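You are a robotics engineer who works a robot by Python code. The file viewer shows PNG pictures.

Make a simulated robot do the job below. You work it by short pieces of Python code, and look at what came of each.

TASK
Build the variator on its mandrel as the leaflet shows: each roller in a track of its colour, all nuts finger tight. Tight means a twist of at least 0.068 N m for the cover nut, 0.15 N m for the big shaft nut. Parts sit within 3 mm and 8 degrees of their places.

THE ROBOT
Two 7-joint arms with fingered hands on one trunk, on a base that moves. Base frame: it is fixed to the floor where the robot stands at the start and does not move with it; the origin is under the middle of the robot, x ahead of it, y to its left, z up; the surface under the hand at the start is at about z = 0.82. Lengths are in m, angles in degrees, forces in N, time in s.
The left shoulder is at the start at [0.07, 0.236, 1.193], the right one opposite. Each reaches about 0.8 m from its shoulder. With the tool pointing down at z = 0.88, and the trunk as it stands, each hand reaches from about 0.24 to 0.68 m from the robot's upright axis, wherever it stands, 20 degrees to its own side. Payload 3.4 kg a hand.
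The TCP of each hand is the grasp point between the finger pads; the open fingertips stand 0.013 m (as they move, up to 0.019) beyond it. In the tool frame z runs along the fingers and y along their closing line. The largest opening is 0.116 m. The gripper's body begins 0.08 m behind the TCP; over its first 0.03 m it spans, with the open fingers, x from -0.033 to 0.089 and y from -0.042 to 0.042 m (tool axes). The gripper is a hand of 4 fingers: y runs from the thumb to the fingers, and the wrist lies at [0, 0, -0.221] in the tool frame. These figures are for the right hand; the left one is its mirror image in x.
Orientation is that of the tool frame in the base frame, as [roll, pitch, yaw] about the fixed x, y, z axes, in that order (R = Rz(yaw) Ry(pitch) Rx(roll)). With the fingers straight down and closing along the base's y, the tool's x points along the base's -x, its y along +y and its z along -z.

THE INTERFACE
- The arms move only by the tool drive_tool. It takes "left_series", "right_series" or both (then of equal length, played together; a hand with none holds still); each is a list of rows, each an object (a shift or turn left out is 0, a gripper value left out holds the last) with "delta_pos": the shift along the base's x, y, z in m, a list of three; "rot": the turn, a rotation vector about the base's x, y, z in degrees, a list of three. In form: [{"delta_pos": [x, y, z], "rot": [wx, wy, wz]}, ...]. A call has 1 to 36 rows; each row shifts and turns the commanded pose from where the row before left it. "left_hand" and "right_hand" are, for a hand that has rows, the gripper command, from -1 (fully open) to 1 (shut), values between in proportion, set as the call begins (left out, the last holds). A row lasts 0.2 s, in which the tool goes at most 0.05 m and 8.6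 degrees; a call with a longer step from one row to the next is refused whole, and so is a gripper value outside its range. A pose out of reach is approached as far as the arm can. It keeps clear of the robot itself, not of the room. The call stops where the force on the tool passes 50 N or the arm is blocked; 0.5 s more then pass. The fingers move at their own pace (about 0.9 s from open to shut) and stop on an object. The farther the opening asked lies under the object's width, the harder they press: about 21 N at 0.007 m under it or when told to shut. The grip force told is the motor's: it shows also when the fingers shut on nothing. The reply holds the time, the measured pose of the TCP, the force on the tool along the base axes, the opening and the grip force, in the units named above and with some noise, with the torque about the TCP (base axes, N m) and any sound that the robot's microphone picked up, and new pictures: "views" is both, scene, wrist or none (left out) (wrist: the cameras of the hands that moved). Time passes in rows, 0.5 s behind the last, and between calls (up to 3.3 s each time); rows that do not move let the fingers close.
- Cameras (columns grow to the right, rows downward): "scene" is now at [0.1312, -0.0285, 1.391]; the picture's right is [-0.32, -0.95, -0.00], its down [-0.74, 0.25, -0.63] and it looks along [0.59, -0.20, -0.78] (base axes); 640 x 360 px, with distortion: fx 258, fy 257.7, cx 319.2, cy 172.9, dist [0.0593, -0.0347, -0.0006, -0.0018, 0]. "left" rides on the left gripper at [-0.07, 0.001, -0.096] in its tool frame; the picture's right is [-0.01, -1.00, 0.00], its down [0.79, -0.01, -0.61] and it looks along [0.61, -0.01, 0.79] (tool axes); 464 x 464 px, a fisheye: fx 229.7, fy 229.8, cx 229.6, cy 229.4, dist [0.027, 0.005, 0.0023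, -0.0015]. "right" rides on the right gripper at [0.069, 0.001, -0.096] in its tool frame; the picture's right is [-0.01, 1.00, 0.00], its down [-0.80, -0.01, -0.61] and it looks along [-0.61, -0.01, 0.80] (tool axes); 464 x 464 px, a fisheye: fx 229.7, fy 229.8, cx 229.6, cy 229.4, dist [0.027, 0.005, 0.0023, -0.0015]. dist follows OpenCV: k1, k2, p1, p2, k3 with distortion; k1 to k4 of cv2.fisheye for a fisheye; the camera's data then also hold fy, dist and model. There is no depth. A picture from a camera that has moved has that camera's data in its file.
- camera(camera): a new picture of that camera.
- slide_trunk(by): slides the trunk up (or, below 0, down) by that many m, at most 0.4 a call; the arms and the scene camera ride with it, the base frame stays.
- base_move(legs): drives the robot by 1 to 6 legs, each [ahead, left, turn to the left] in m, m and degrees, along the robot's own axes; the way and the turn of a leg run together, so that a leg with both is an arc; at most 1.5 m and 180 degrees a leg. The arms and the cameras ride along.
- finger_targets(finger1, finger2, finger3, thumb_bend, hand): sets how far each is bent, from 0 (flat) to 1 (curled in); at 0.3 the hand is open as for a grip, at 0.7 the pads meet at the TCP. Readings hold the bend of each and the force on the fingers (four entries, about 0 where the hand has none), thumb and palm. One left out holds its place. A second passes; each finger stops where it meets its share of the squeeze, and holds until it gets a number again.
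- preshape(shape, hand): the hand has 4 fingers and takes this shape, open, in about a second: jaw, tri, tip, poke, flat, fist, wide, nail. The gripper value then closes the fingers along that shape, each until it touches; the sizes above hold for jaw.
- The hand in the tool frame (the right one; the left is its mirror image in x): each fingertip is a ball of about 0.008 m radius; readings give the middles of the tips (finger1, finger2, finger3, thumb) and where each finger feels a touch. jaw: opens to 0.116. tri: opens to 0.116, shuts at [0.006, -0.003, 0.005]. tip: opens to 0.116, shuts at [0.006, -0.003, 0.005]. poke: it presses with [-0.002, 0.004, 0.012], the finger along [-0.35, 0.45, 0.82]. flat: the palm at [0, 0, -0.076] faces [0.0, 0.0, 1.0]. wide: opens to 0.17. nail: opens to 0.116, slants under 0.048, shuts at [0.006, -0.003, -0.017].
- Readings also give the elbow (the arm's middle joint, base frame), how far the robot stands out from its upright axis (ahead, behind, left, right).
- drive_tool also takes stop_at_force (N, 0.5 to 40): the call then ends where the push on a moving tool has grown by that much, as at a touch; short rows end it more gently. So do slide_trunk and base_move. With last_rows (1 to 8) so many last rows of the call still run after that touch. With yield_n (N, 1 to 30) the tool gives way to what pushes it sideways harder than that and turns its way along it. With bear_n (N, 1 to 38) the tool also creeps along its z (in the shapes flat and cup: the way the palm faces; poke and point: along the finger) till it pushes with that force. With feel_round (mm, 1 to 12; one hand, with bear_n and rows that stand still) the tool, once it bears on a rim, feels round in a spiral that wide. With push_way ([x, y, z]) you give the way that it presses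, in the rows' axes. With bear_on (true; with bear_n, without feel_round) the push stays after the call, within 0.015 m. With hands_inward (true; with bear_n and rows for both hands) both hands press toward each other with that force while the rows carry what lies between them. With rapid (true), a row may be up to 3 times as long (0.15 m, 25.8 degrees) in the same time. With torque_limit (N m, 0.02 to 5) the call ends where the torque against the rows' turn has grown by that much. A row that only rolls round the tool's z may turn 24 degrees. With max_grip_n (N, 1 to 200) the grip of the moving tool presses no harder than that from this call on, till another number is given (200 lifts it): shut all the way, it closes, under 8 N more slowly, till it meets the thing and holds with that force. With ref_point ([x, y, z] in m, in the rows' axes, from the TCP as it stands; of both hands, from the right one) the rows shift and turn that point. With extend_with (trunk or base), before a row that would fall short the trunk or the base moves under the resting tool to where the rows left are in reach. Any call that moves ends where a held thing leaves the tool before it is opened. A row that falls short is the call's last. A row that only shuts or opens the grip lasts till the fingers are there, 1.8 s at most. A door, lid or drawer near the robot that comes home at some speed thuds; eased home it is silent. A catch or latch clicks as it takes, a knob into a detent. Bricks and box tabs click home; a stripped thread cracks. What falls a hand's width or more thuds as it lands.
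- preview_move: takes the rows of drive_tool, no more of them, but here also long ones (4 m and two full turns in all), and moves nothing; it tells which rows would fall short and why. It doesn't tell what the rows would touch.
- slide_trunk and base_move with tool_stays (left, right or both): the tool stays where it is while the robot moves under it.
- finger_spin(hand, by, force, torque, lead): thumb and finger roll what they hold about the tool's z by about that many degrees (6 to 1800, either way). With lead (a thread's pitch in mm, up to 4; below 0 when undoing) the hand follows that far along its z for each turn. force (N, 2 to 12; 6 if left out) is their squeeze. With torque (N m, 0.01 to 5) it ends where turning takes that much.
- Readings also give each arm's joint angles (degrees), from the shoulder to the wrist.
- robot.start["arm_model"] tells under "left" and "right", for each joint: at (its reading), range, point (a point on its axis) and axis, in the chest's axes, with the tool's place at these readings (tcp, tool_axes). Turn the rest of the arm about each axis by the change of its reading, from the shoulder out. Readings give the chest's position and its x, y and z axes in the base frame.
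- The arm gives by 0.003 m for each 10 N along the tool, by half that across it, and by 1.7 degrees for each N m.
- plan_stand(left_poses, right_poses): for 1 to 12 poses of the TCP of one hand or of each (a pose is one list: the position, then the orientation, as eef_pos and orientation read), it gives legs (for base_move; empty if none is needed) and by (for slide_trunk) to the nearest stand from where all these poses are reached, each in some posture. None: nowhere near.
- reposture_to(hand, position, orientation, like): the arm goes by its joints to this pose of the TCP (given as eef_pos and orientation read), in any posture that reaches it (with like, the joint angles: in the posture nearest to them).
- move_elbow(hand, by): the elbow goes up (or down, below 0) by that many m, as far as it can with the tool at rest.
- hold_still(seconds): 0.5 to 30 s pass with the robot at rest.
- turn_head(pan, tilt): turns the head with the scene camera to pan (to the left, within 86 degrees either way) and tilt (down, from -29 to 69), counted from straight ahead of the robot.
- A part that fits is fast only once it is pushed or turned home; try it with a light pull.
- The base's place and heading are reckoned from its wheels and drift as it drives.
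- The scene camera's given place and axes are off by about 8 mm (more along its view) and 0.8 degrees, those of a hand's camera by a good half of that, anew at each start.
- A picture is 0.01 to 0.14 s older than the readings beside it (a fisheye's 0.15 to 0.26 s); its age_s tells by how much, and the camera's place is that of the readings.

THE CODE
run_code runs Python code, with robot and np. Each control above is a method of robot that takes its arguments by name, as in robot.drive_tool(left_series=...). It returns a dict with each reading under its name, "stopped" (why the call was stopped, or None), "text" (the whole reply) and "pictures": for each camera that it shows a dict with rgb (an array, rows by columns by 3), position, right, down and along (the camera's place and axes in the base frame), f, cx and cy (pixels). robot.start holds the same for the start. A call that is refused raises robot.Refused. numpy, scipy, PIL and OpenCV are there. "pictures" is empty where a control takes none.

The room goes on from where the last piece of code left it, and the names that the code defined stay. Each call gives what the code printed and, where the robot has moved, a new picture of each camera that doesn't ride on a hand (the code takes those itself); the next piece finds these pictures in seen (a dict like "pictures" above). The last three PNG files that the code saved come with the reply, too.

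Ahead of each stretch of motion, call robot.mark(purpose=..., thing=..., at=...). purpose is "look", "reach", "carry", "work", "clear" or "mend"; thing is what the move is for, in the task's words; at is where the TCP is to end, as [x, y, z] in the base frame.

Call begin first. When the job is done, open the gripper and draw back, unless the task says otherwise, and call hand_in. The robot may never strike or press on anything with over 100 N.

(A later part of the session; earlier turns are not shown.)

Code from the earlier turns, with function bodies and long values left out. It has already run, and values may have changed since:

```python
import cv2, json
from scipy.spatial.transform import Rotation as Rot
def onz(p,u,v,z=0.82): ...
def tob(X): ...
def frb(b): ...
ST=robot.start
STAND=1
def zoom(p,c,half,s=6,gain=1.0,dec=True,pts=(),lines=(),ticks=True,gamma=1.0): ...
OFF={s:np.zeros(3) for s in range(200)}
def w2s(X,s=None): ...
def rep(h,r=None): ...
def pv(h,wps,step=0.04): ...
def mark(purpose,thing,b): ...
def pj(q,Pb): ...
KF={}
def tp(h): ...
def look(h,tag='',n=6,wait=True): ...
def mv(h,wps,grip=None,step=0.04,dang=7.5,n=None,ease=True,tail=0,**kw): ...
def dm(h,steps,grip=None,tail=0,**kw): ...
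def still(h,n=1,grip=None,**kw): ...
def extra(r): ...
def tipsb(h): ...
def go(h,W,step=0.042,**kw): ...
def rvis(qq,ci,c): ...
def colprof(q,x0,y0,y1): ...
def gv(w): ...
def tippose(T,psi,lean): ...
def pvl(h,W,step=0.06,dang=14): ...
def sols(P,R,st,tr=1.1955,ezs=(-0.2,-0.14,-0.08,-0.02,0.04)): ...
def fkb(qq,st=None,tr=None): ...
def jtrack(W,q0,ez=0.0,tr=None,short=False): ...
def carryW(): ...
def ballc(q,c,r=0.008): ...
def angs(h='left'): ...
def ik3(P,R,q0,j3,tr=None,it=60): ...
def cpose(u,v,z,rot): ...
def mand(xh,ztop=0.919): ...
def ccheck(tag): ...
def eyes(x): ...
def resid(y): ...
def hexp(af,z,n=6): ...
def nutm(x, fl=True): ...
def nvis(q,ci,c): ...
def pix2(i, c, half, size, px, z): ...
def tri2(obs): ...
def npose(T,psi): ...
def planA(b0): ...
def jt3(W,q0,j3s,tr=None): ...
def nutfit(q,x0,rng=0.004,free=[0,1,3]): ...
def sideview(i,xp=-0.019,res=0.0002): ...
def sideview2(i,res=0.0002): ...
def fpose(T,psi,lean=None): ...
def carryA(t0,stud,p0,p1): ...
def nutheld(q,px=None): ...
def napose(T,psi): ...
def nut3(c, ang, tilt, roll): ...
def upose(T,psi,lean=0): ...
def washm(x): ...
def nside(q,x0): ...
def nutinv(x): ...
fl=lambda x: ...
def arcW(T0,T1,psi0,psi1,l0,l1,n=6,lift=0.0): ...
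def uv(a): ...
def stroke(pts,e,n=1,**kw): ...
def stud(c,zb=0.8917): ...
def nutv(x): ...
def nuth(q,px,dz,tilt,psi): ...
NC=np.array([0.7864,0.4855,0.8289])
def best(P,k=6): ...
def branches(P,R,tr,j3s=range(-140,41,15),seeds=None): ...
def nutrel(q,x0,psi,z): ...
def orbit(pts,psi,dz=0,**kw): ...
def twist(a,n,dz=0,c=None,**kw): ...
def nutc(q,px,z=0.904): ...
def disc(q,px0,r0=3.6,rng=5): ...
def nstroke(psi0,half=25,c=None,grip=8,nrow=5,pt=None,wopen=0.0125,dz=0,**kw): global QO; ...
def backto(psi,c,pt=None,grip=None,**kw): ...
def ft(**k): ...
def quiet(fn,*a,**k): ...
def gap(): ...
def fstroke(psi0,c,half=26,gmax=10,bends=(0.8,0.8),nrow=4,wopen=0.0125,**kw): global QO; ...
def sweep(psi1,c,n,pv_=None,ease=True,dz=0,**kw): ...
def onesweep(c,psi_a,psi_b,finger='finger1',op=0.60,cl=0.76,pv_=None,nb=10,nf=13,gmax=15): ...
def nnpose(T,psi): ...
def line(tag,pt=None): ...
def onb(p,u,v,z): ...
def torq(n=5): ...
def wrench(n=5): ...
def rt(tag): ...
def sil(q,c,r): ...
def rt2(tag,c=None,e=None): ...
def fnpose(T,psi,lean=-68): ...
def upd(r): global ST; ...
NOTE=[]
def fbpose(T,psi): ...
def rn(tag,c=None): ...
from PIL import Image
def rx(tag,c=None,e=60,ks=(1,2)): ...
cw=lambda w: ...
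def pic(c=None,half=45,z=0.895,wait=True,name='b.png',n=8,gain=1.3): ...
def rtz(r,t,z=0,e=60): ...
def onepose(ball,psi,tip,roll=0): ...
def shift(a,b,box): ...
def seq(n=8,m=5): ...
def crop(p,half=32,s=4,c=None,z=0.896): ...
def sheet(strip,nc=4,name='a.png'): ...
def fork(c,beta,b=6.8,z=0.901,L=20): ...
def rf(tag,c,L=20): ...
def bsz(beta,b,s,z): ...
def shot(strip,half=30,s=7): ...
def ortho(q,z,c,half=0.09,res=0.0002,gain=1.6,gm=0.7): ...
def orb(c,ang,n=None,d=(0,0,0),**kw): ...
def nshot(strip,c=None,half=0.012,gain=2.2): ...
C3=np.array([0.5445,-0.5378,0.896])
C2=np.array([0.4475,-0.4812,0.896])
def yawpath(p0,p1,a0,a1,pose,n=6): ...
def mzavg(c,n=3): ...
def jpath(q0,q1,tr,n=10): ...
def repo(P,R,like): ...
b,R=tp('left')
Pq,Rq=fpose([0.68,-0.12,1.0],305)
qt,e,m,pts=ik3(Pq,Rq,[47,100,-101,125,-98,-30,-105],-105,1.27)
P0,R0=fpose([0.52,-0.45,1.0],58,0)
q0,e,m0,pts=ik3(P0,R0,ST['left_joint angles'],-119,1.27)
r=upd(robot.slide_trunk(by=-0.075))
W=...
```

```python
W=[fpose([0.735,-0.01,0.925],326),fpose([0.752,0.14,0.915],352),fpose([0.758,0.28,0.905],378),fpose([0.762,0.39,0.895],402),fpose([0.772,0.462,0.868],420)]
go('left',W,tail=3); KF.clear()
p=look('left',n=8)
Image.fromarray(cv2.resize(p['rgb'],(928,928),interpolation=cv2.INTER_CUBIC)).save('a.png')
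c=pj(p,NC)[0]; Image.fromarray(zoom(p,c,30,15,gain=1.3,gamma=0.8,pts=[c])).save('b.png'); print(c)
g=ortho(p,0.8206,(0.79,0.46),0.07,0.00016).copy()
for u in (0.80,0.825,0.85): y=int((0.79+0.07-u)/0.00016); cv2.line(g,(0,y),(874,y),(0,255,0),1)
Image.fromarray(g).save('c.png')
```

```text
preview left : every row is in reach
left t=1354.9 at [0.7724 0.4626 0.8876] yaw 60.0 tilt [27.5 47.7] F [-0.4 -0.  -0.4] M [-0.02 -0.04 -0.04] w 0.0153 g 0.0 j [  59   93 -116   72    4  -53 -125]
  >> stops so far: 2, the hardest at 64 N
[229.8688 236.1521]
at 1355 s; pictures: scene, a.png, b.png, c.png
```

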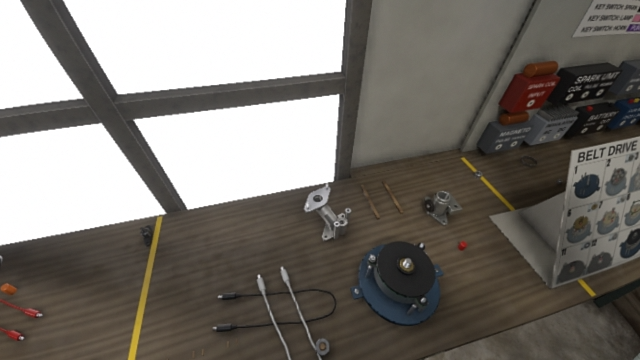

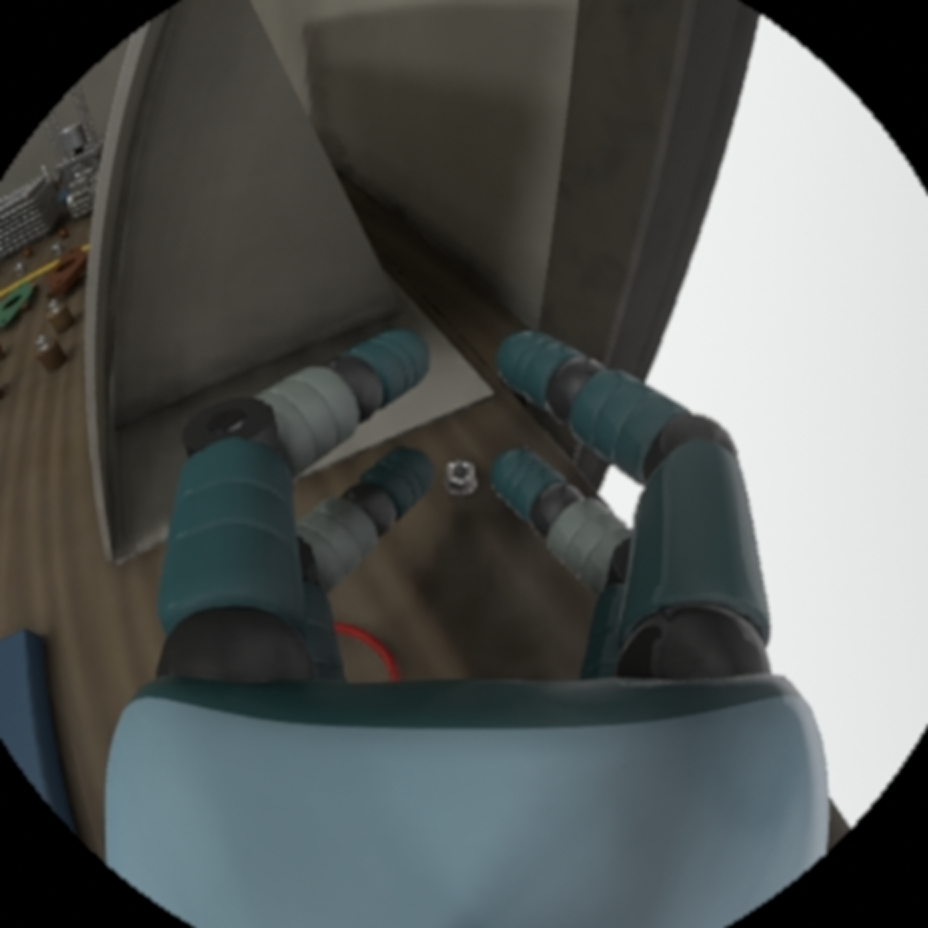

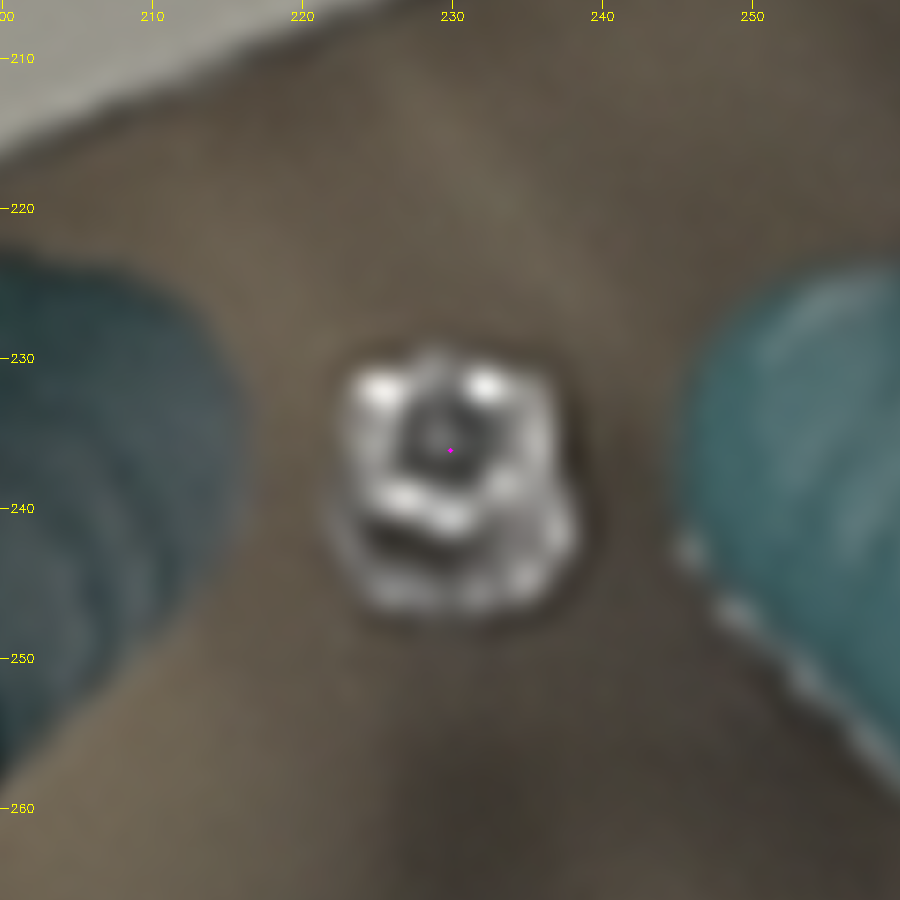

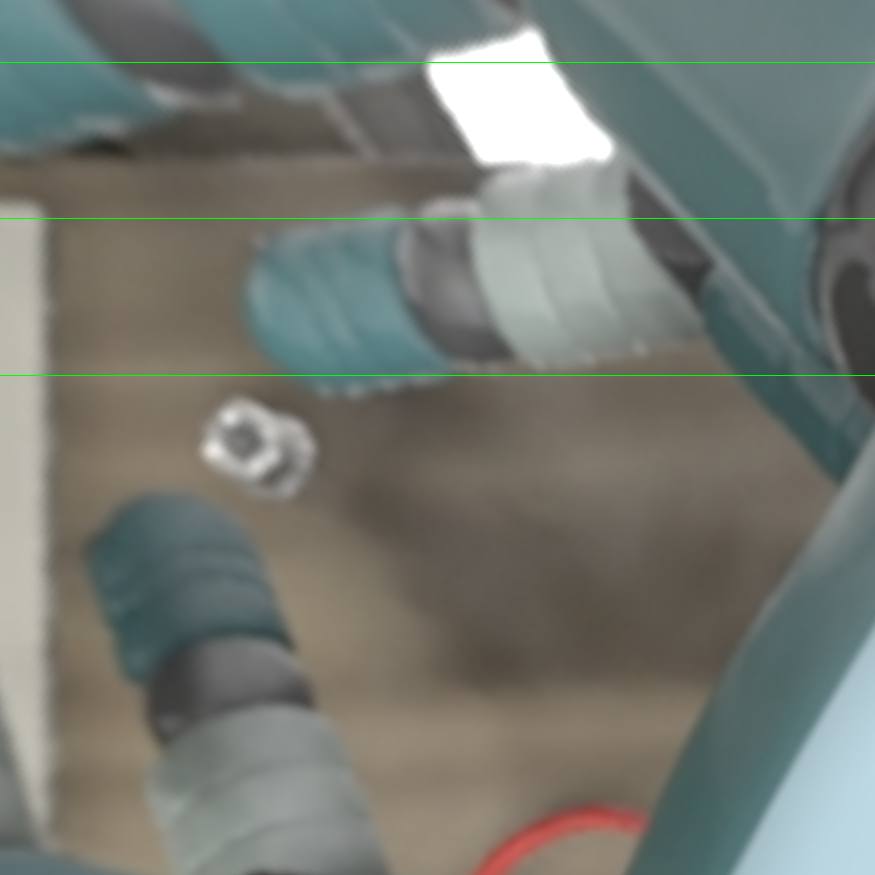

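```python
NC=onb(p,229.5,235.3,0.8286); print(NC)
go('left',[fpose([NC[0]-0.002,NC[1]-0.004,0.843],63),fpose([NC[0],NC[1],0.8345],63)],step=0.012,grip=cw(0.013),tail=3); KF.clear()
p=look('left',n=8); tb=tipsb('left'); m=(tb[1]+tb[2])/2; print(m)
c=pj(p,NC)[0]; Image.fromarray(zoom(p,c,30,15,gain=1.3,gamma=0.8,pts=[c,pj(p,tb[1])[0],pj(p,tb[2])[0],pj(p,np.r_[m[:2],0.8286])[0]])).save('b.png'); print(c,pj(p,np.r_[m[:2],0.8286])[0])
```

```text
[ -907995.4252 -1569418.234         0.8286]

Python died in this piece (out of memory, or a crash in a library). The names are as they were before it; the robot is as its last call left it.
at 1355 s; pictures: none, as the robot has not moved
```

```python
def onb(p,u,v,z): return np.r_[tob(onz(p,u,v,z))[:2],z]
print(NC,onb(p,229.5,235.3,0.8286),ST['t'],tp('left')[0])
```

```text
[0.7864 0.4855 0.8289] [0.7867 0.4866 0.8286] 1355.4 [0.7739 0.4626 0.8858]
at 1355 s; pictures: none, as the robot has not moved
```

```python
NC=onb(p,229.5,235.3,0.8286)
go('left',[fpose([NC[0]-0.002,NC[1]-0.004,0.843],63),fpose([NC[0],NC[1],0.8345],63)],step=0.012,grip=cw(0.013),tail=3); KF.clear()
def ftpic(c,name='b.png',half=30,n=8):
    p=look('left',n=n); tb=tipsb('left'); m=(tb[1]+tb[2])/2; q=pj(p,c)[0]; w=pj(p,np.r_[m[:2],c[2]])[0]
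    Image.fromarray(zoom(p,q,half,450/half,gain=1.3,gamma=0.8,pts=[q,pj(p,tb[1])[0],pj(p,tb[2])[0],w])).save(name); print('mid',np.round(m,4),'px of target',q,'px under tips',w); return p
p=ftpic(NC)
```

```text
preview left : every row is in reach
left t=1357.1 at [0.787  0.4872 0.8541] yaw 63.0 tilt [25.  49.1] F [0.1 0.8 0.2] M [ 0.01 -0.04  0.  ] w 0.0125 g 0.0 j [  53   81 -120   53   12  -46 -120]
  >> stops so far: 2, the hardest at 64 N
mid [0.7882 0.4863 0.8343] px of target [228.3571 242.9622] px under tips [230.8193 242.309 ]
at 1358 s; pictures: scene, b.png
```

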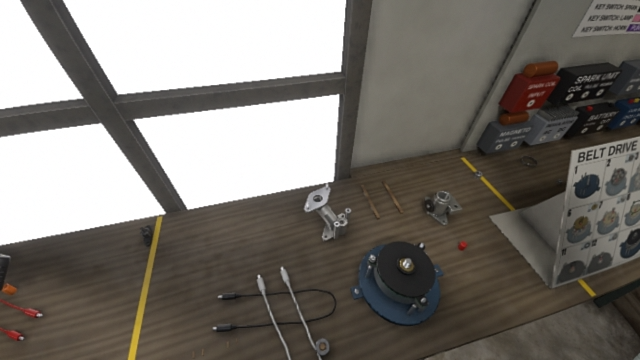

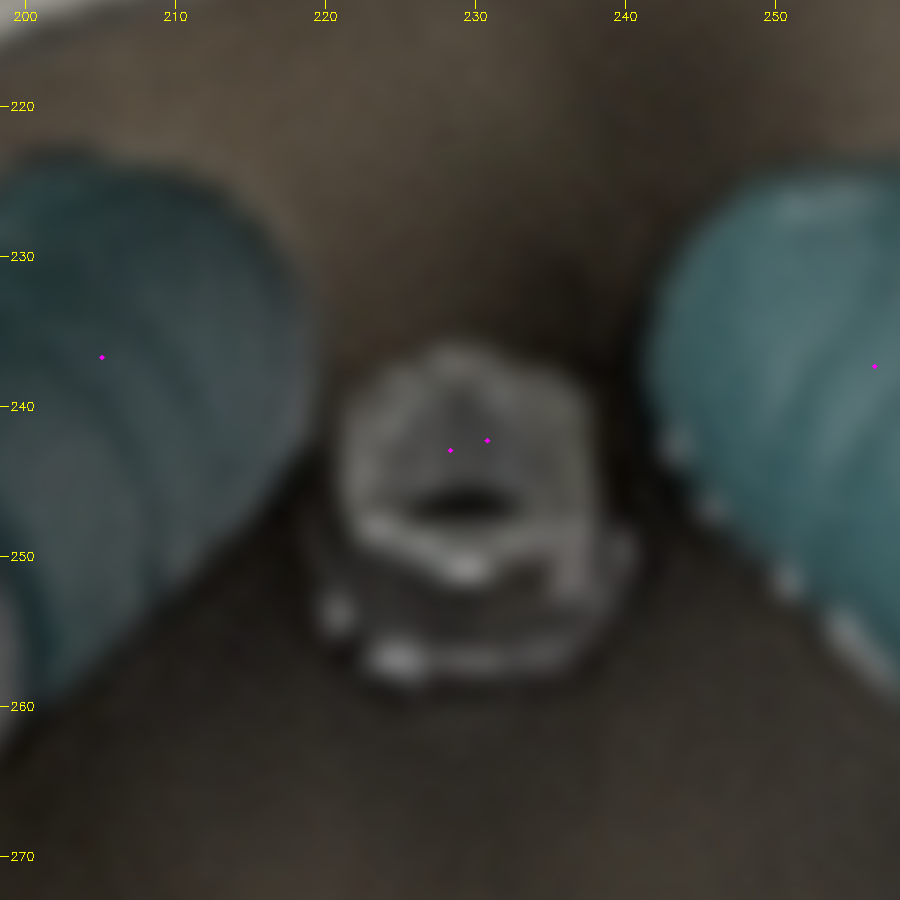

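```python
def rp(tag):
    F=tob(ST['left_mean force'] if 'left_mean force' in ST else ST['left_contact_force']); tb=tipsb('left'); T=np.array(ST['left_fingertips']); tc=ST.get('left_touch') or [None]*4; ff=ST['left_finger forces']
    print(tag,'t%.1f'%ST['t'],'F',np.round(F,1),'mid',np.round((tb[1]+tb[2])/2,4),'y %.1f %.1f'%(T[1,1]*1e3,T[2,1]*1e3),'ff',ff[1],ff[2],'g',ST['left_gripper_force'],*['-' if tc[k] is None else np.round((np.array(tc[k])-T[k])*1e3,1) for k in (1,2)],ST['stopped'] or ''); return F
quiet(dm,'left',[(bsz(63,-0.7,0.8,-5.5),0,2)],tail=2); KF.clear(); F=rp('low')
for k in range(6):
    if F[2]>3.2: break
    quiet(dm,'left',[([0,0,-0.0015],0,1)],tail=2); KF.clear(); F=rp('d%d'%k)
p=ftpic(NC)
```

```text
low t1359.3 F [-0.2  0.1  0. ] mid [0.7838 0.4868 0.8301] y 15.5 -15.5 ff 0.1 0.0 g 0.0 - - 
d0 t1359.9 F [ 0.   0.5 -0.6] mid [0.7853 0.4856 0.8292] y 15.5 -15.5 ff 0.0 0.0 g 0.1 - - 
d1 t1360.6 F [-0.1  0.3 -0.3] mid [0.7856 0.486  0.8279] y 15.5 -15.5 ff 0.0 0.0 g 0.0 - - 
d2 t1361.3 F [ 0.1 -0.4  1.8] mid [0.7845 0.4867 0.8274] y 15.5 -15.5 ff 0.9 1.5 g 0.1 [ 5.6 -0.5  3.7] [4.9 0.  5.2] 
d3 t1362.0 F [1.4 0.9 5.6] mid [0.784  0.4862 0.8277] y 14.8 -15.5 ff 2.3 3.8 g 0.0 [ 5.8 -0.1  6.7] [ 5.3 -0.6  6.6] 
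mid [0.784  0.4862 0.8277] px of target [235.2229 234.3647] px under tips [231.5072 236.3891]
at 1363 s; pictures: scene, b.png
```

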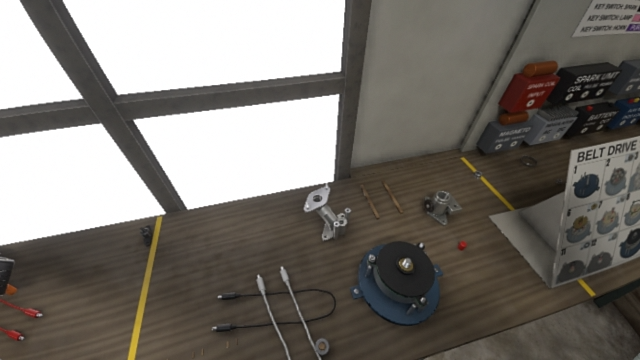

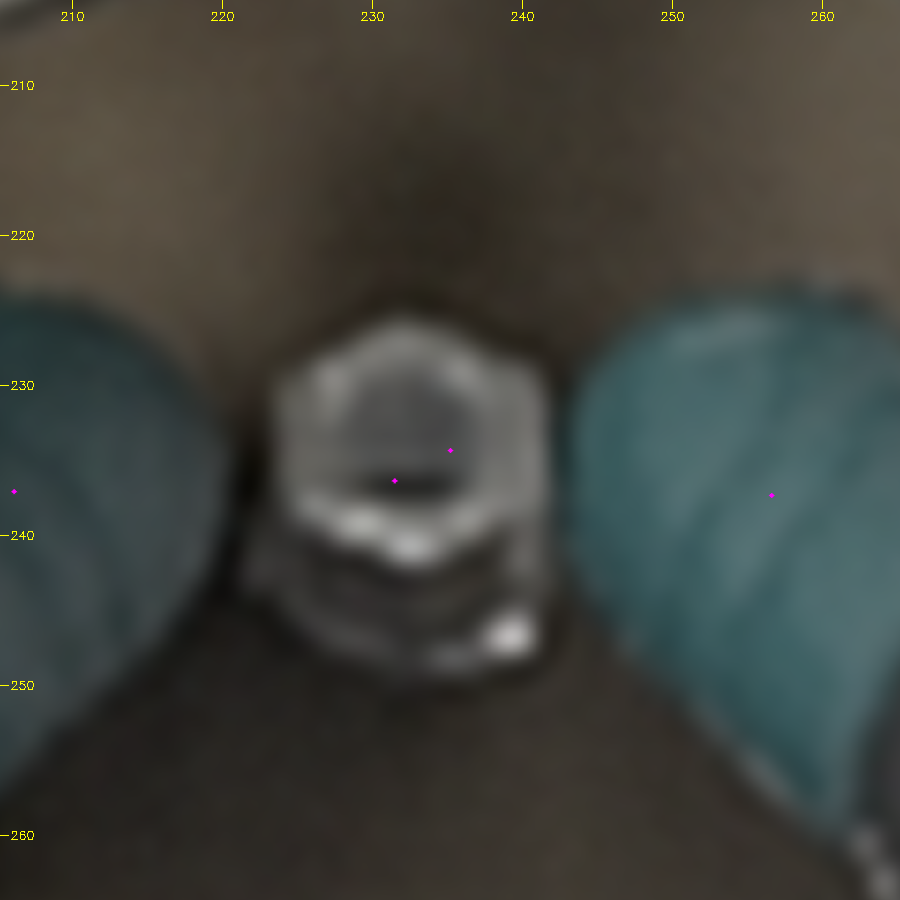

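```python
quiet(still,'left',7,grip=1.0,max_grip_n=3); KF.clear(); rp('shut')
mark('carry','cover nut',fpose(np.r_[C2[:2],0.91],260)[0])
quiet(dm,'left',[([0,0,0.012],0,4),(np.r_[-uv(63)[:2]*0.008,0.014],0,2)],tail=2); KF.clear(); rp('lift')
tb=tipsb('left'); p=ftpic((tb[1]+tb[2])/2+[0,0,0.002])
```

```text
shut t1364.5 F [ 1.  -0.9  6.5] mid [0.7866 0.4852 0.8273] y 9.5 -13.4 ff 4.6 8.5 g 3.0 [ 0.6 -4.3  2.1] [3.1 1.7 4.5] 
lift t1366.3 F [-0.2 -0.3  0.4] mid [0.7827 0.4785 0.8491] y 10.2 -11.9 ff 4.5 4.5 g 2.8 [-0.3 -6.2  0.8] [0.6 5.7 0.4] 
mid [0.7827 0.4785 0.8491] px of target [232.3757 234.3857] px under tips [232.3757 234.3857]
at 1367 s; pictures: scene, b.png
```

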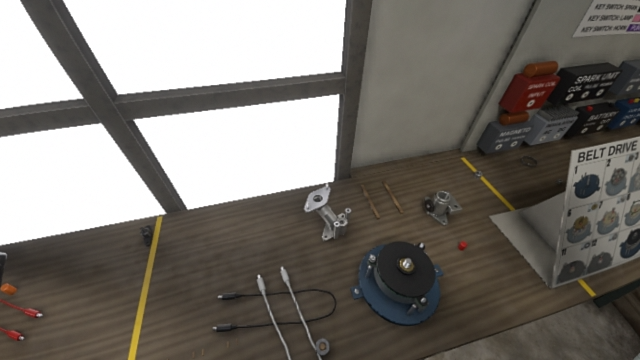

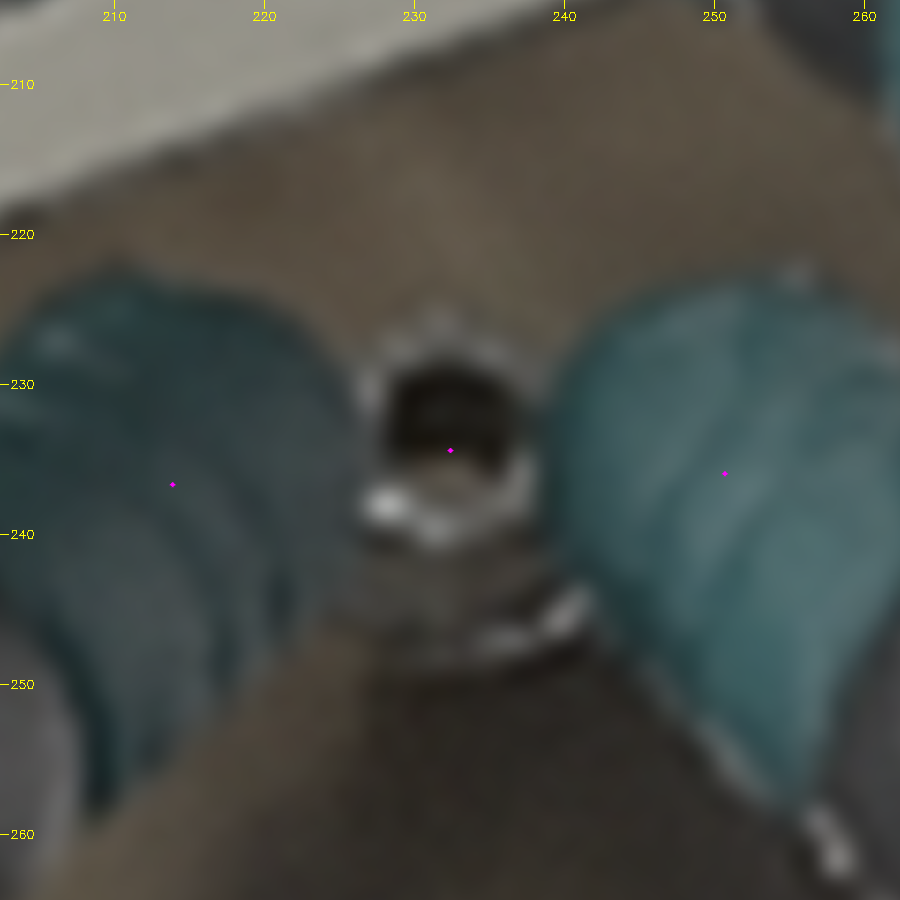

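```python
W=[fpose([0.772,0.45,0.872],418),fpose([0.764,0.38,0.888],402),fpose([0.758,0.28,0.895],378),fpose([0.752,0.14,0.895],352),fpose([0.73,-0.01,0.89],326),fpose([0.66,-0.16,0.88],298)]
go2=pv('left',W,0.042)
if 'every row' in go2['text']:
    mv('left',W,step=0.010,dang=3); KF.clear(); rp('mid')
    tb=tipsb('left'); p=ftpic((tb[1]+tb[2])/2+[0,0,0.002])
```

```text
preview left : every row is in reach
left t=1381.7 at [ 0.6603 -0.1606  0.8996] yaw -62.0 tilt [ 25.9 -48.6] F [ 0.2 -0.1  0. ] M [ 0.01 -0.01  0.02] w 0.0003 g 3.0 j [  49   95 -105  127 -107  -29 -106]
  >> stops so far: 2, the hardest at 64 N
mid t1381.7 F [ 0.2 -0.1  0. ] mid [ 0.6584 -0.1612  0.8824] y 10.2 -11.9 ff 4.6 4.5 g 3.0 [ 0.3 -6.8  0.7] [0.2 5.7 0.2] 
mid [ 0.6584 -0.1612  0.8824] px of target [232.3894 234.3896] px under tips [232.3894 234.3896]
at 1382 s; pictures: scene, b.png
```

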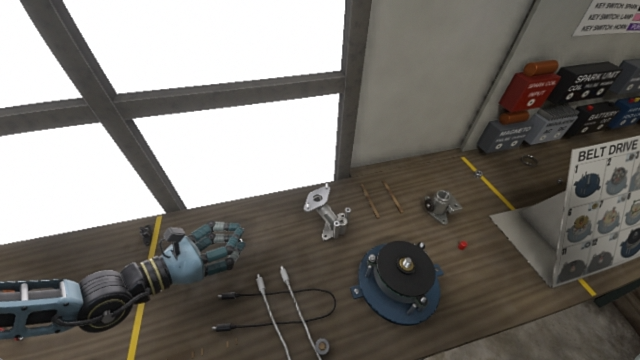

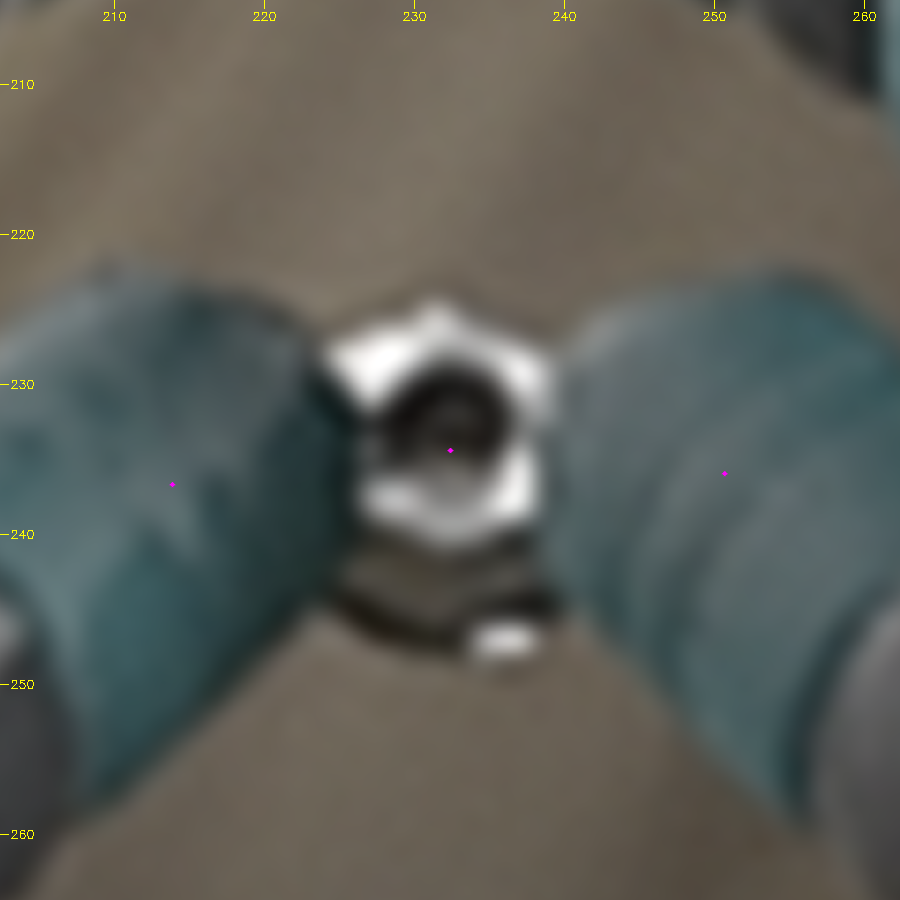

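```python
r=upd(robot.slide_trunk(by=0.065,stop_at_force=10)); KF.clear(); rep('left',r); rp('up')
W=[fpose([0.57,-0.28,0.945],278),fpose([0.48,-0.40,0.94],264),fpose([0.450,-0.470,0.933],260),fpose([C2[0],C2[1],0.929],260)]
r=pv('left',W,0.042); jt3(W,ST['left_joint angles'],[ST['left_joint angles'][2]])
```

```text
left t=1386.9 at [ 0.6591 -0.1602  0.966 ] yaw -61.9 tilt [ 25.8 -48.6] F [ 0.8 -0.1 -0.2] M [-0.01 -0.02  0.01] w 0.0003 g 2.3 j [  49   95 -105  128 -107  -29 -106]
up t1386.9 F [ 0.8 -0.1 -0.2] mid [ 0.6581 -0.1603  0.9467] y 10.2 -11.9 ff 4.5 4.3 g 2.3 [-0.1 -6.8  0.4] [0.7 5.2 0.2] 
preview left : every row is in reach
[52, 78, -105, 130, -103, -17, -117] m 14 e 0.000 tcp [ 0.57  -0.281  0.965] wrist [ 0.541 -0.07   1.025] elb [0.52 0.18 1.2 ]
[54, 51, -105, 125, -55, -13, -166] m 6 e 0.000 tcp [ 0.48  -0.401  0.96 ] wrist [ 0.502 -0.189  1.02 ] elb [0.58 0.08 1.14]
[56, 35, -105, 115, -39, -15, -178] m -6 e 0.000 tcp [ 0.45  -0.471  0.953] wrist [ 0.487 -0.261  1.014] elb [0.59 0.01 1.12]
[56, 32, -105, 113, -39, -15, -178] m -6 e 0.000 tcp [ 0.447 -0.482  0.949] wrist [ 0.484 -0.272  1.01 ] elb [ 0.59 -0.01  1.11]
at 1387 s; pictures: scene
```

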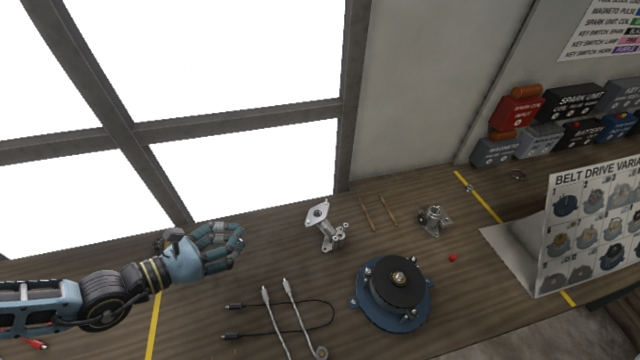

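```python
W=[fpose([0.57,-0.28,0.945],276),fpose([0.48,-0.40,0.938],261),fpose([0.451,-0.468,0.931],256),fpose([C2[0],C2[1],0.926],256)]
r=pv('left',W,0.042)
if 'every row' in r['text']:
    mv('left',W,step=0.010,dang=3,tail=2); KF.clear(); rp('hover')
    p=ftpic(np.r_[C2[:2],0.9023],half=36)
```

```text
preview left : every row is in reach
left t=1396.9 at [ 0.4473 -0.4819  0.9456] yaw -104.0 tilt [-13.3 -53.4] F [0.4 0.4 0.1] M [-0.01 -0.02  0.04] w 0.0003 g 3.4 j [  62   30 -112  111  -60  -14 -154]
  >> stops so far: 2, the hardest at 64 N
hover t1396.9 F [-0.  -0.2 -0. ] mid [ 0.4463 -0.4806  0.9263] y 10.2 -11.9 ff 4.4 4.5 g 3.4 [ 0.4 -6.2  0. ] [0.1 5.4 1.3] 
mid [ 0.4463 -0.4806  0.9263] px of target [229.7686 256.0351] px under tips [231.6437 256.4365]
at 1397 s; pictures: scene, b.png
```

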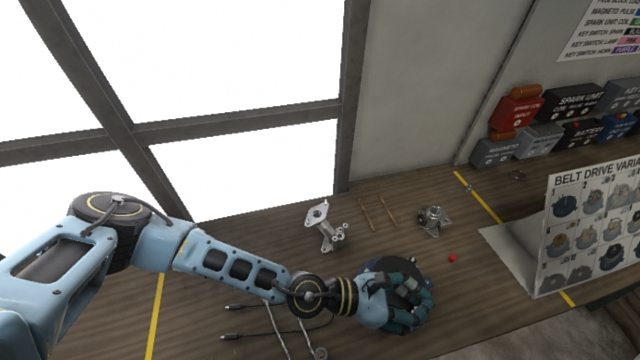

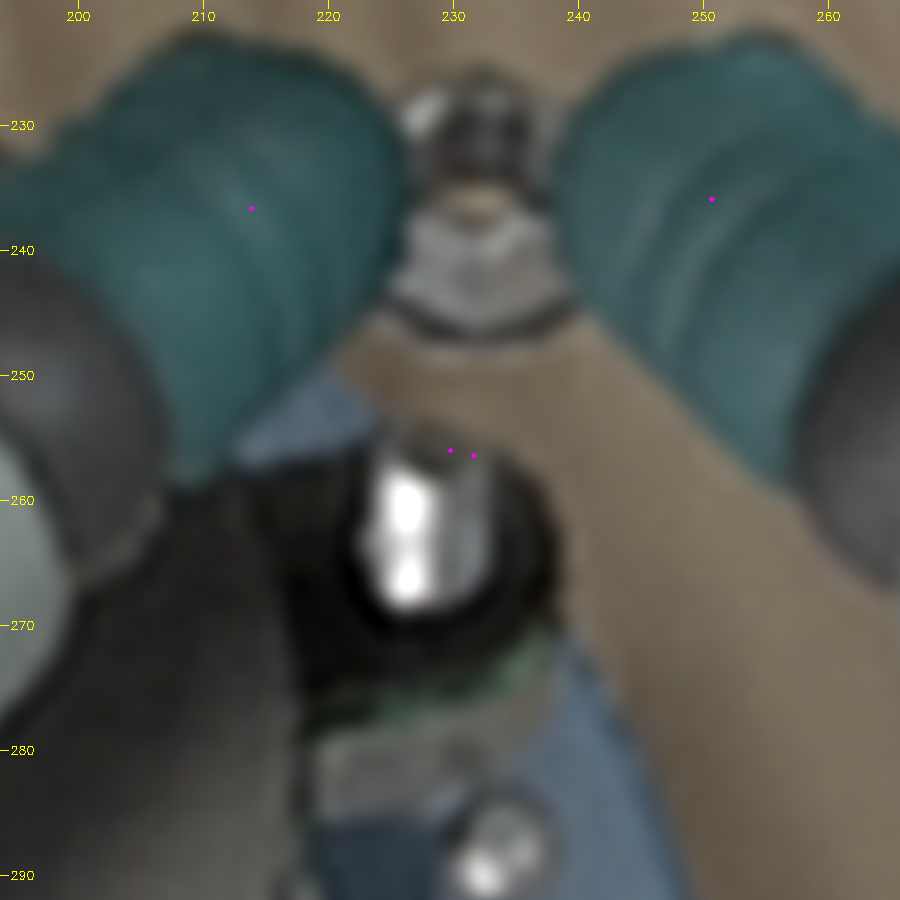

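```python
quiet(dm,'left',[(bsz(256,-1.0,2.5,-5),0,2),(bsz(256,0,0,-9),0,4)],tail=2); KF.clear(); rp('near')
p=ftpic(np.r_[C2[:2],0.9023],half=28); print(pj(p,np.r_[C2[:2],0.8897]))
```

```text
near t1399.1 F [-0.1 -0.3  0.5] mid [ 0.4485 -0.4801  0.9117] y 10.2 -11.9 ff 4.4 4.4 g 3.4 [ 0.8 -6.3  0.8] [0.2 5.9 0.6] 
mid [ 0.4485 -0.4801  0.9117] px of target [233.0999 243.2294] px under tips [232.0204 244.8887]
[[232.6664 253.3939]]
at 1400 s; pictures: scene, b.png
```

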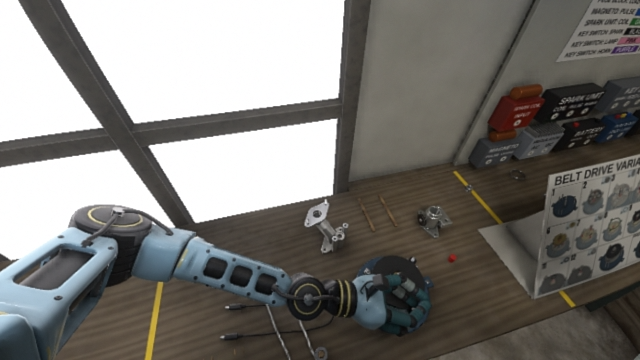

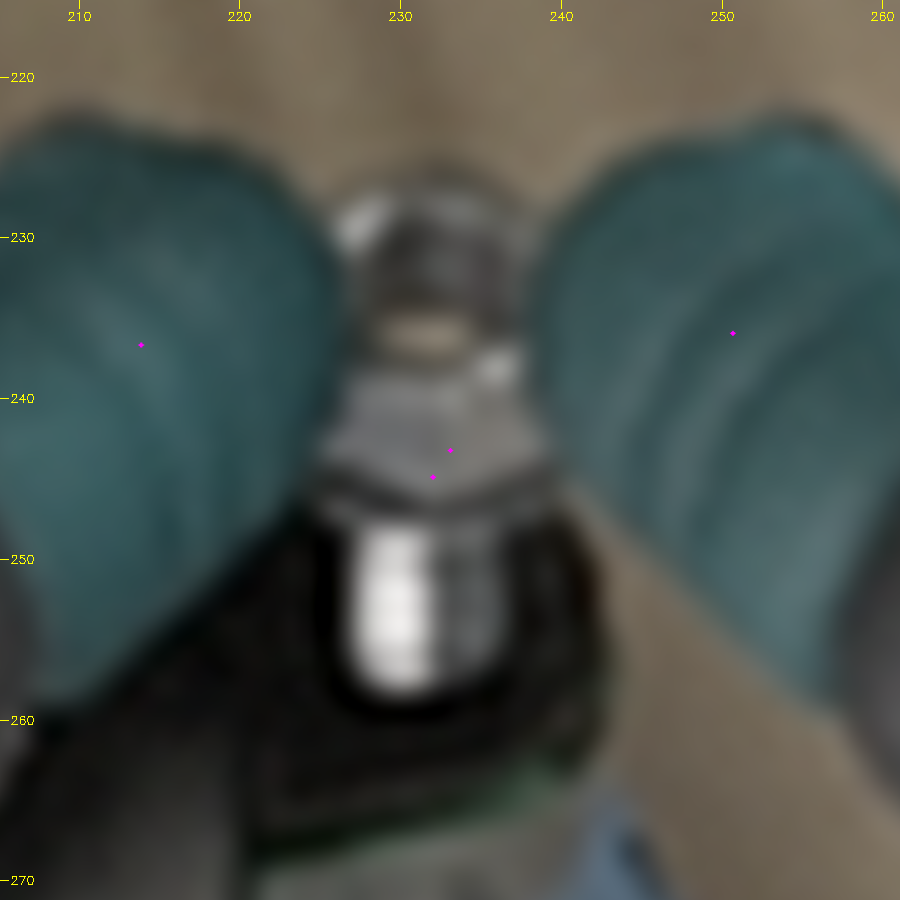

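```python
quiet(dm,'left',[(bsz(256,-1.1,0,-1.5),0,1)],tail=2); KF.clear(); rp('a')
for k in range(5):
    quiet(dm,'left',[([0,0,-0.0015],0,1)],tail=2); KF.clear(); F=rp('d%d'%k)
    if np.linalg.norm(F)>2.0: break
p=ftpic(np.r_[C2[:2],0.9023],half=28)
```

```text
a t1400.3 F [ 0.1 -0.1  0.5] mid [ 0.4483 -0.4793  0.9098] y 10.2 -11.9 ff 4.5 4.5 g 3.7 [ 0.1 -6.2  0.6] [0.3 6.  0. ] 
d0 t1401.0 F [ 0.2 -0.2  0.1] mid [ 0.4492 -0.4779  0.9084] y 8.3 -8.9 ff 0.0 0.0 g 3.2 - - 
d1 t1401.7 F [0.  1.  1.8] mid [ 0.449  -0.4779  0.9085] y 4.5 -5.8 ff 0.0 0.1 g 3.4 - - 
mid [ 0.449  -0.4779  0.9085] px of target [232.9396 238.9259] px under tips [231.8039 243.6962]
at 1402 s; pictures: scene, b.png
```

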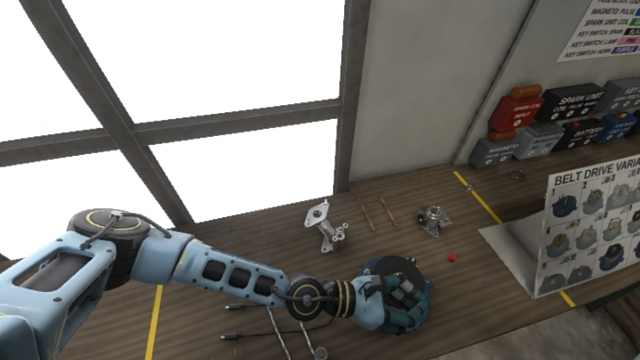

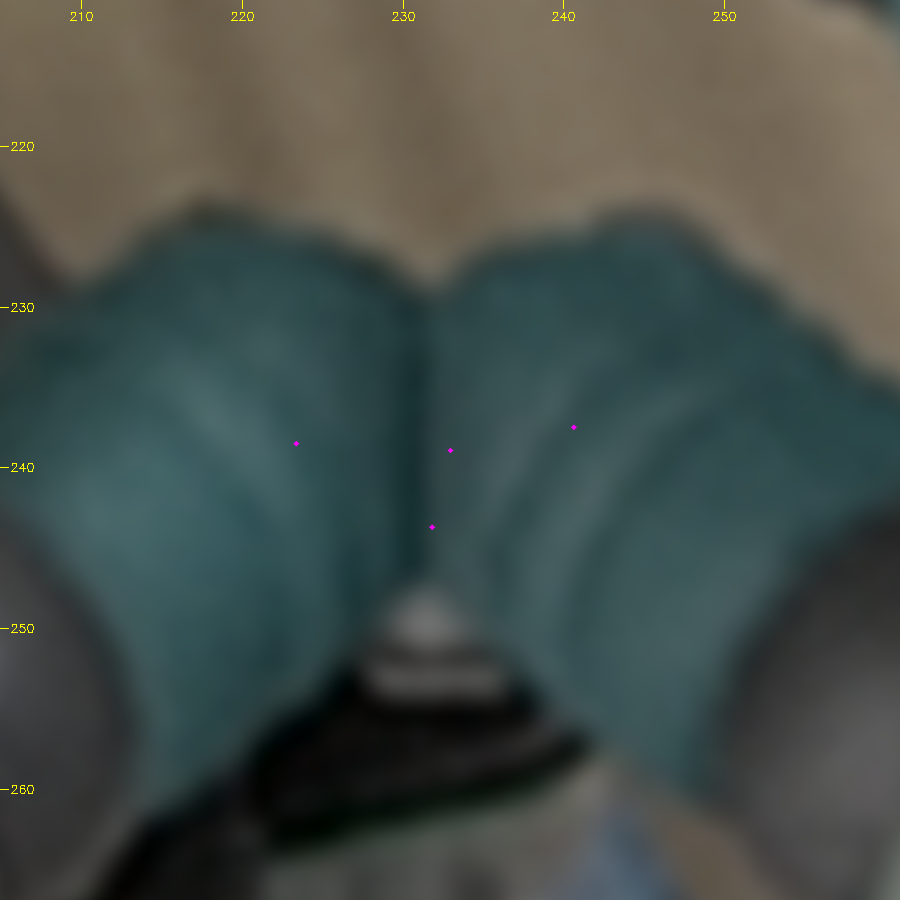

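```python
mark('clear','cover nut',fpose(np.r_[C2[:2],0.922],256)[0])
quiet(dm,'left',[(bsz(256,1,0,8),0,1),(bsz(256,2,0,6),0,1)],grip=cw(0.014),tail=2); KF.clear(); rp('up')
p=ftpic(np.r_[C2[:2],0.9023],half=28); print(pj(p,np.r_[C2[:2],0.8897]),NOTE[-2:])
```

```text
up t1403.2 F [-0.3 -0.4  0.5] mid [ 0.4499 -0.4835  0.9209] y 15.8 -14.6 ff 0.0 0.0 g 0.0 - - 
mid [ 0.4499 -0.4835  0.9209] px of target [233.8258 255.2731] px under tips [229.5858 253.0599]
[[233.3729 264.2313]] [(1336.4, 'stopped in row 3 (left hand): the force on the tool passed its limit at 64 N (the readings are from after the stop); the commanded pose is now the measured one'), (1337.1, 'stopped in row 2 (left hand): the held thing left the tool; the commanded pose is now the measured one')]
at 1404 s; pictures: scene, b.png
```

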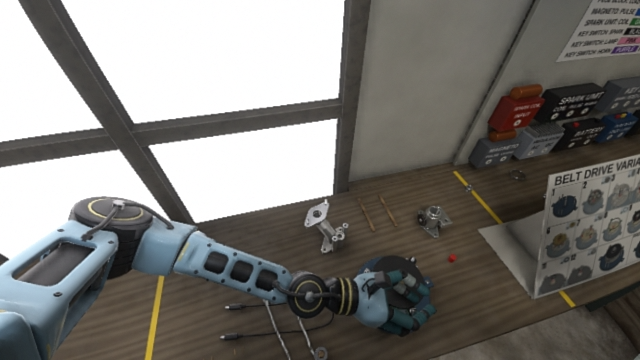

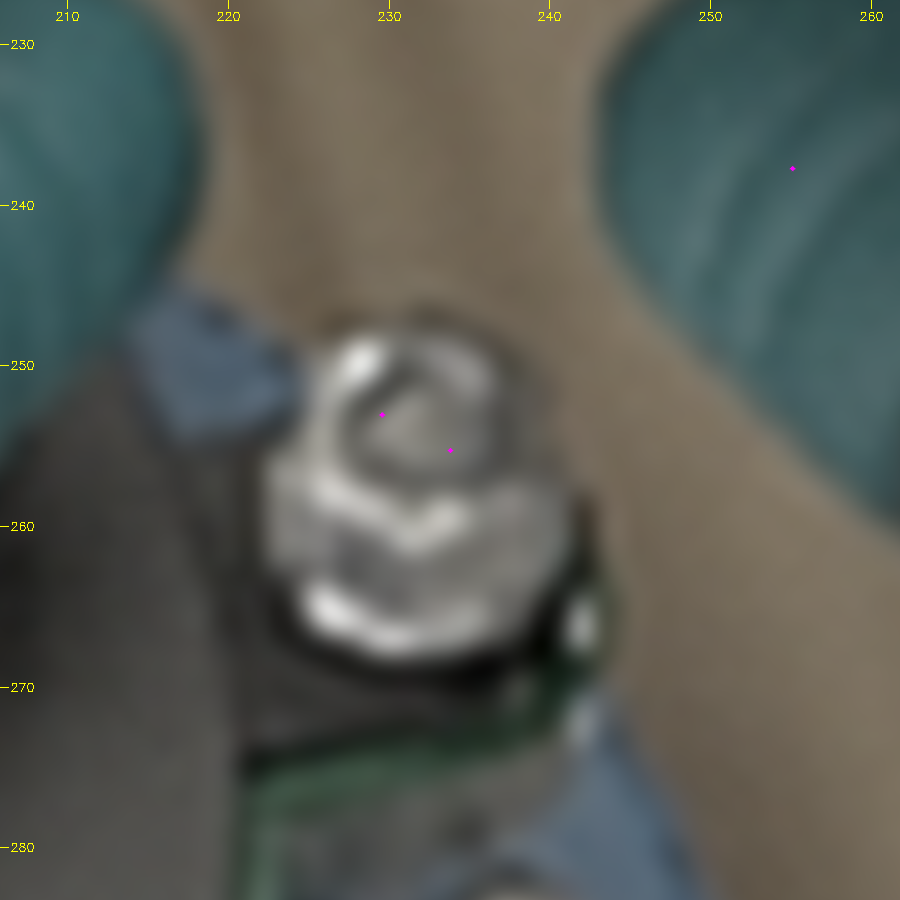

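```python
C2=onb(p,232.0,253.6,0.9027); print(C2)
mark('reach','cover nut',fpose(np.r_[C2[:2],0.903],-175,0)[0])
T=np.r_[C2[:2],0.935]
W=[fpose(T,-108,-66),fpose(T,-120,-45),fpose(T,-140,-22),fpose(T,-165,-4),fpose(np.r_[C2[:2],0.916],-175,0)]
r=pv('left',W,0.042); jt3(W,ST['left_joint angles'],[ST['left_joint angles'][2]])
if 'every row' in r['text']:
    mv('left',W,dang=8,grip=cw(0.018),tail=3); KF.clear(); rx('over',C2,180); p=pic(C2,half=32,z=0.9)
```

```text
[ 0.4484 -0.4825  0.9027]
preview left : every row is in reach
[69, 29, -110, 112, 1, -9, -208] m -36 e 0.000 tcp [ 0.447 -0.486  0.954] wrist [ 0.51  -0.293  1.044] elb [ 0.61 -0.03  1.16]
[83, 18, -110, 106, 82, -26, -278] m -106 e 0.000 tcp [ 0.443 -0.491  0.952] wrist [ 0.522 -0.356  1.108] elb [ 0.62 -0.09  1.22]
[91, 0, -110, 91, 103, -50, -301] m -129 e 0.000 tcp [ 0.436 -0.493  0.946] wrist [ 0.5   -0.439  1.152] elb [ 0.6  -0.17  1.26]
[93, -13, -110, 83, 99, -67, -317] m -145 e 0.000 tcp [ 0.43  -0.487  0.941] wrist [ 0.445 -0.483  1.162] elb [ 0.56 -0.22  1.26]
[89, -14, -110, 82, 92, -70, -324] m -152 e 0.000 tcp [ 0.43  -0.484  0.921] wrist [ 0.43  -0.484  1.142] elb [ 0.55 -0.22  1.24]
left t=1407.3 at [ 0.4295 -0.4842  0.9207] yaw -175.0 tilt [-0.  0.] F [0.2 0.3 0.9] M [0.02 0.01 0.  ] w 0.0167 g 0.0 j [ 105  -22 -122   83  -67   55 -147]
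  >> stops so far: 2, the hardest at 64 N
over t1407.3 yaw -175 F(-0.3 0.3 -0.3) Mz 0.006 ff [0.1, 0.0, 0.0, 0.1] g 0.0 f2(1.2 17.1 0.9172) f3(4.0 -16.6 0.9170)
at 1408 s; pictures: scene, b.png
```

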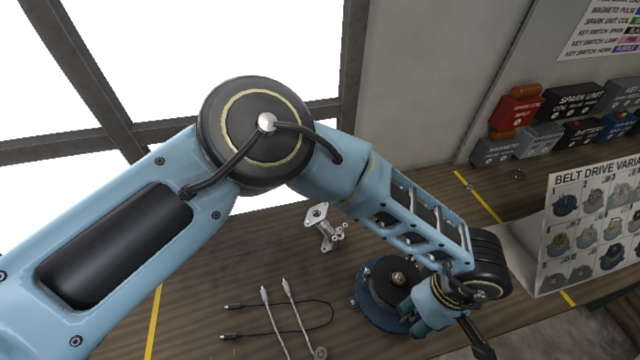

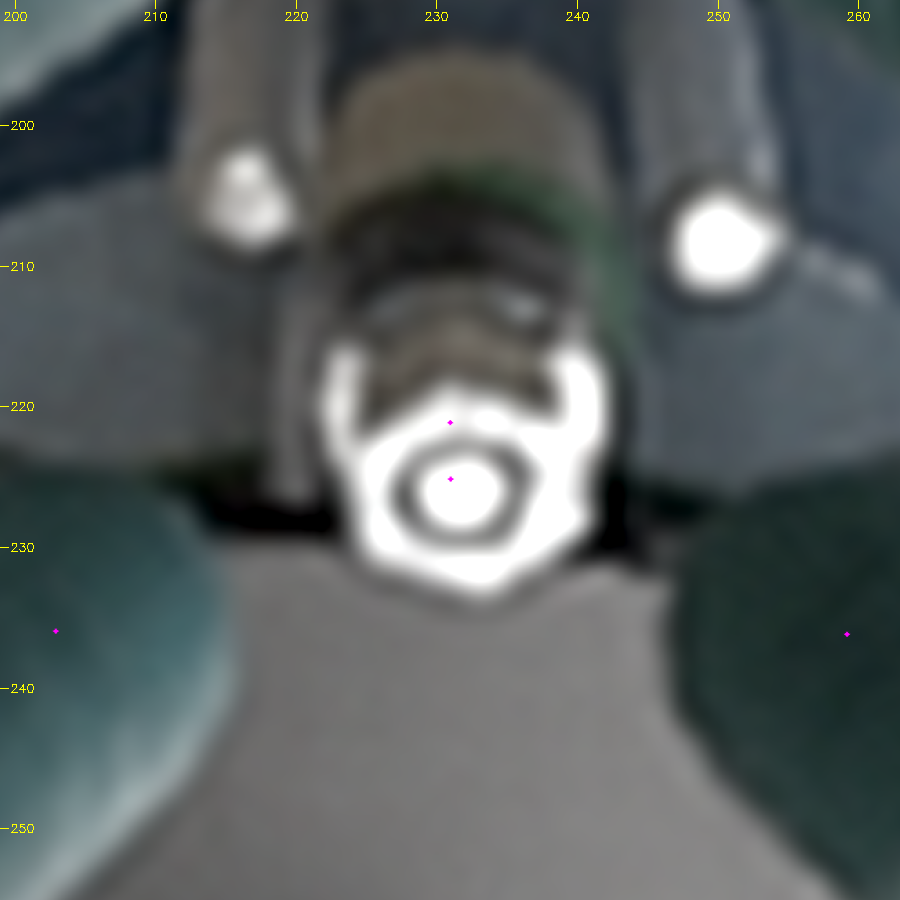

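```python
C2=onb(p,232.0,226.0,0.9025); print(C2)
mark('work','cover nut',fpose(np.r_[C2[:2],0.9],-175,0)[0])
quiet(mv,'left',[fpose(np.r_[C2[:2],0.8995],-175,0)],step=0.006,grip=cw(0.013),tail=3); KF.clear(); rx('down',C2,180)
quiet(still,'left',5,grip=1.0,max_grip_n=4); KF.clear(); rx('pinch',C2,180)
quiet(still,'left',2); KF.clear(); rx('pinch',C2,180)
p=pic(C2,half=32,z=0.9)
```

```text
[ 0.4489 -0.4818  0.9025]
down t1409.5 yaw -175 F(-0.2 0.0 0.3) Mz 0.011 ff [0.0, 0.0, 0.0, 0.1] g 0.0 f2(-3.1 12.3 0.8978) f3(-0.2 -15.5 0.8981) 
pinch t1411.4 yaw -175 F(1.6 0.2 5.8) Mz -0.000 ff [0.1, 0.1, 0.0, 0.0] g 4.0 f2(0.2 7.3 0.9058) f3(0.3 -4.4 0.9053) 
pinch t1411.9 yaw -175 F(3.5 1.0 14.9) Mz 0.003 ff [0.0, 0.1, 0.0, 0.1] g 4.6 f2(0.5 7.2 0.9058) f3(0.6 -4.5 0.9053)
at 1413 s; pictures: scene, b.png
```

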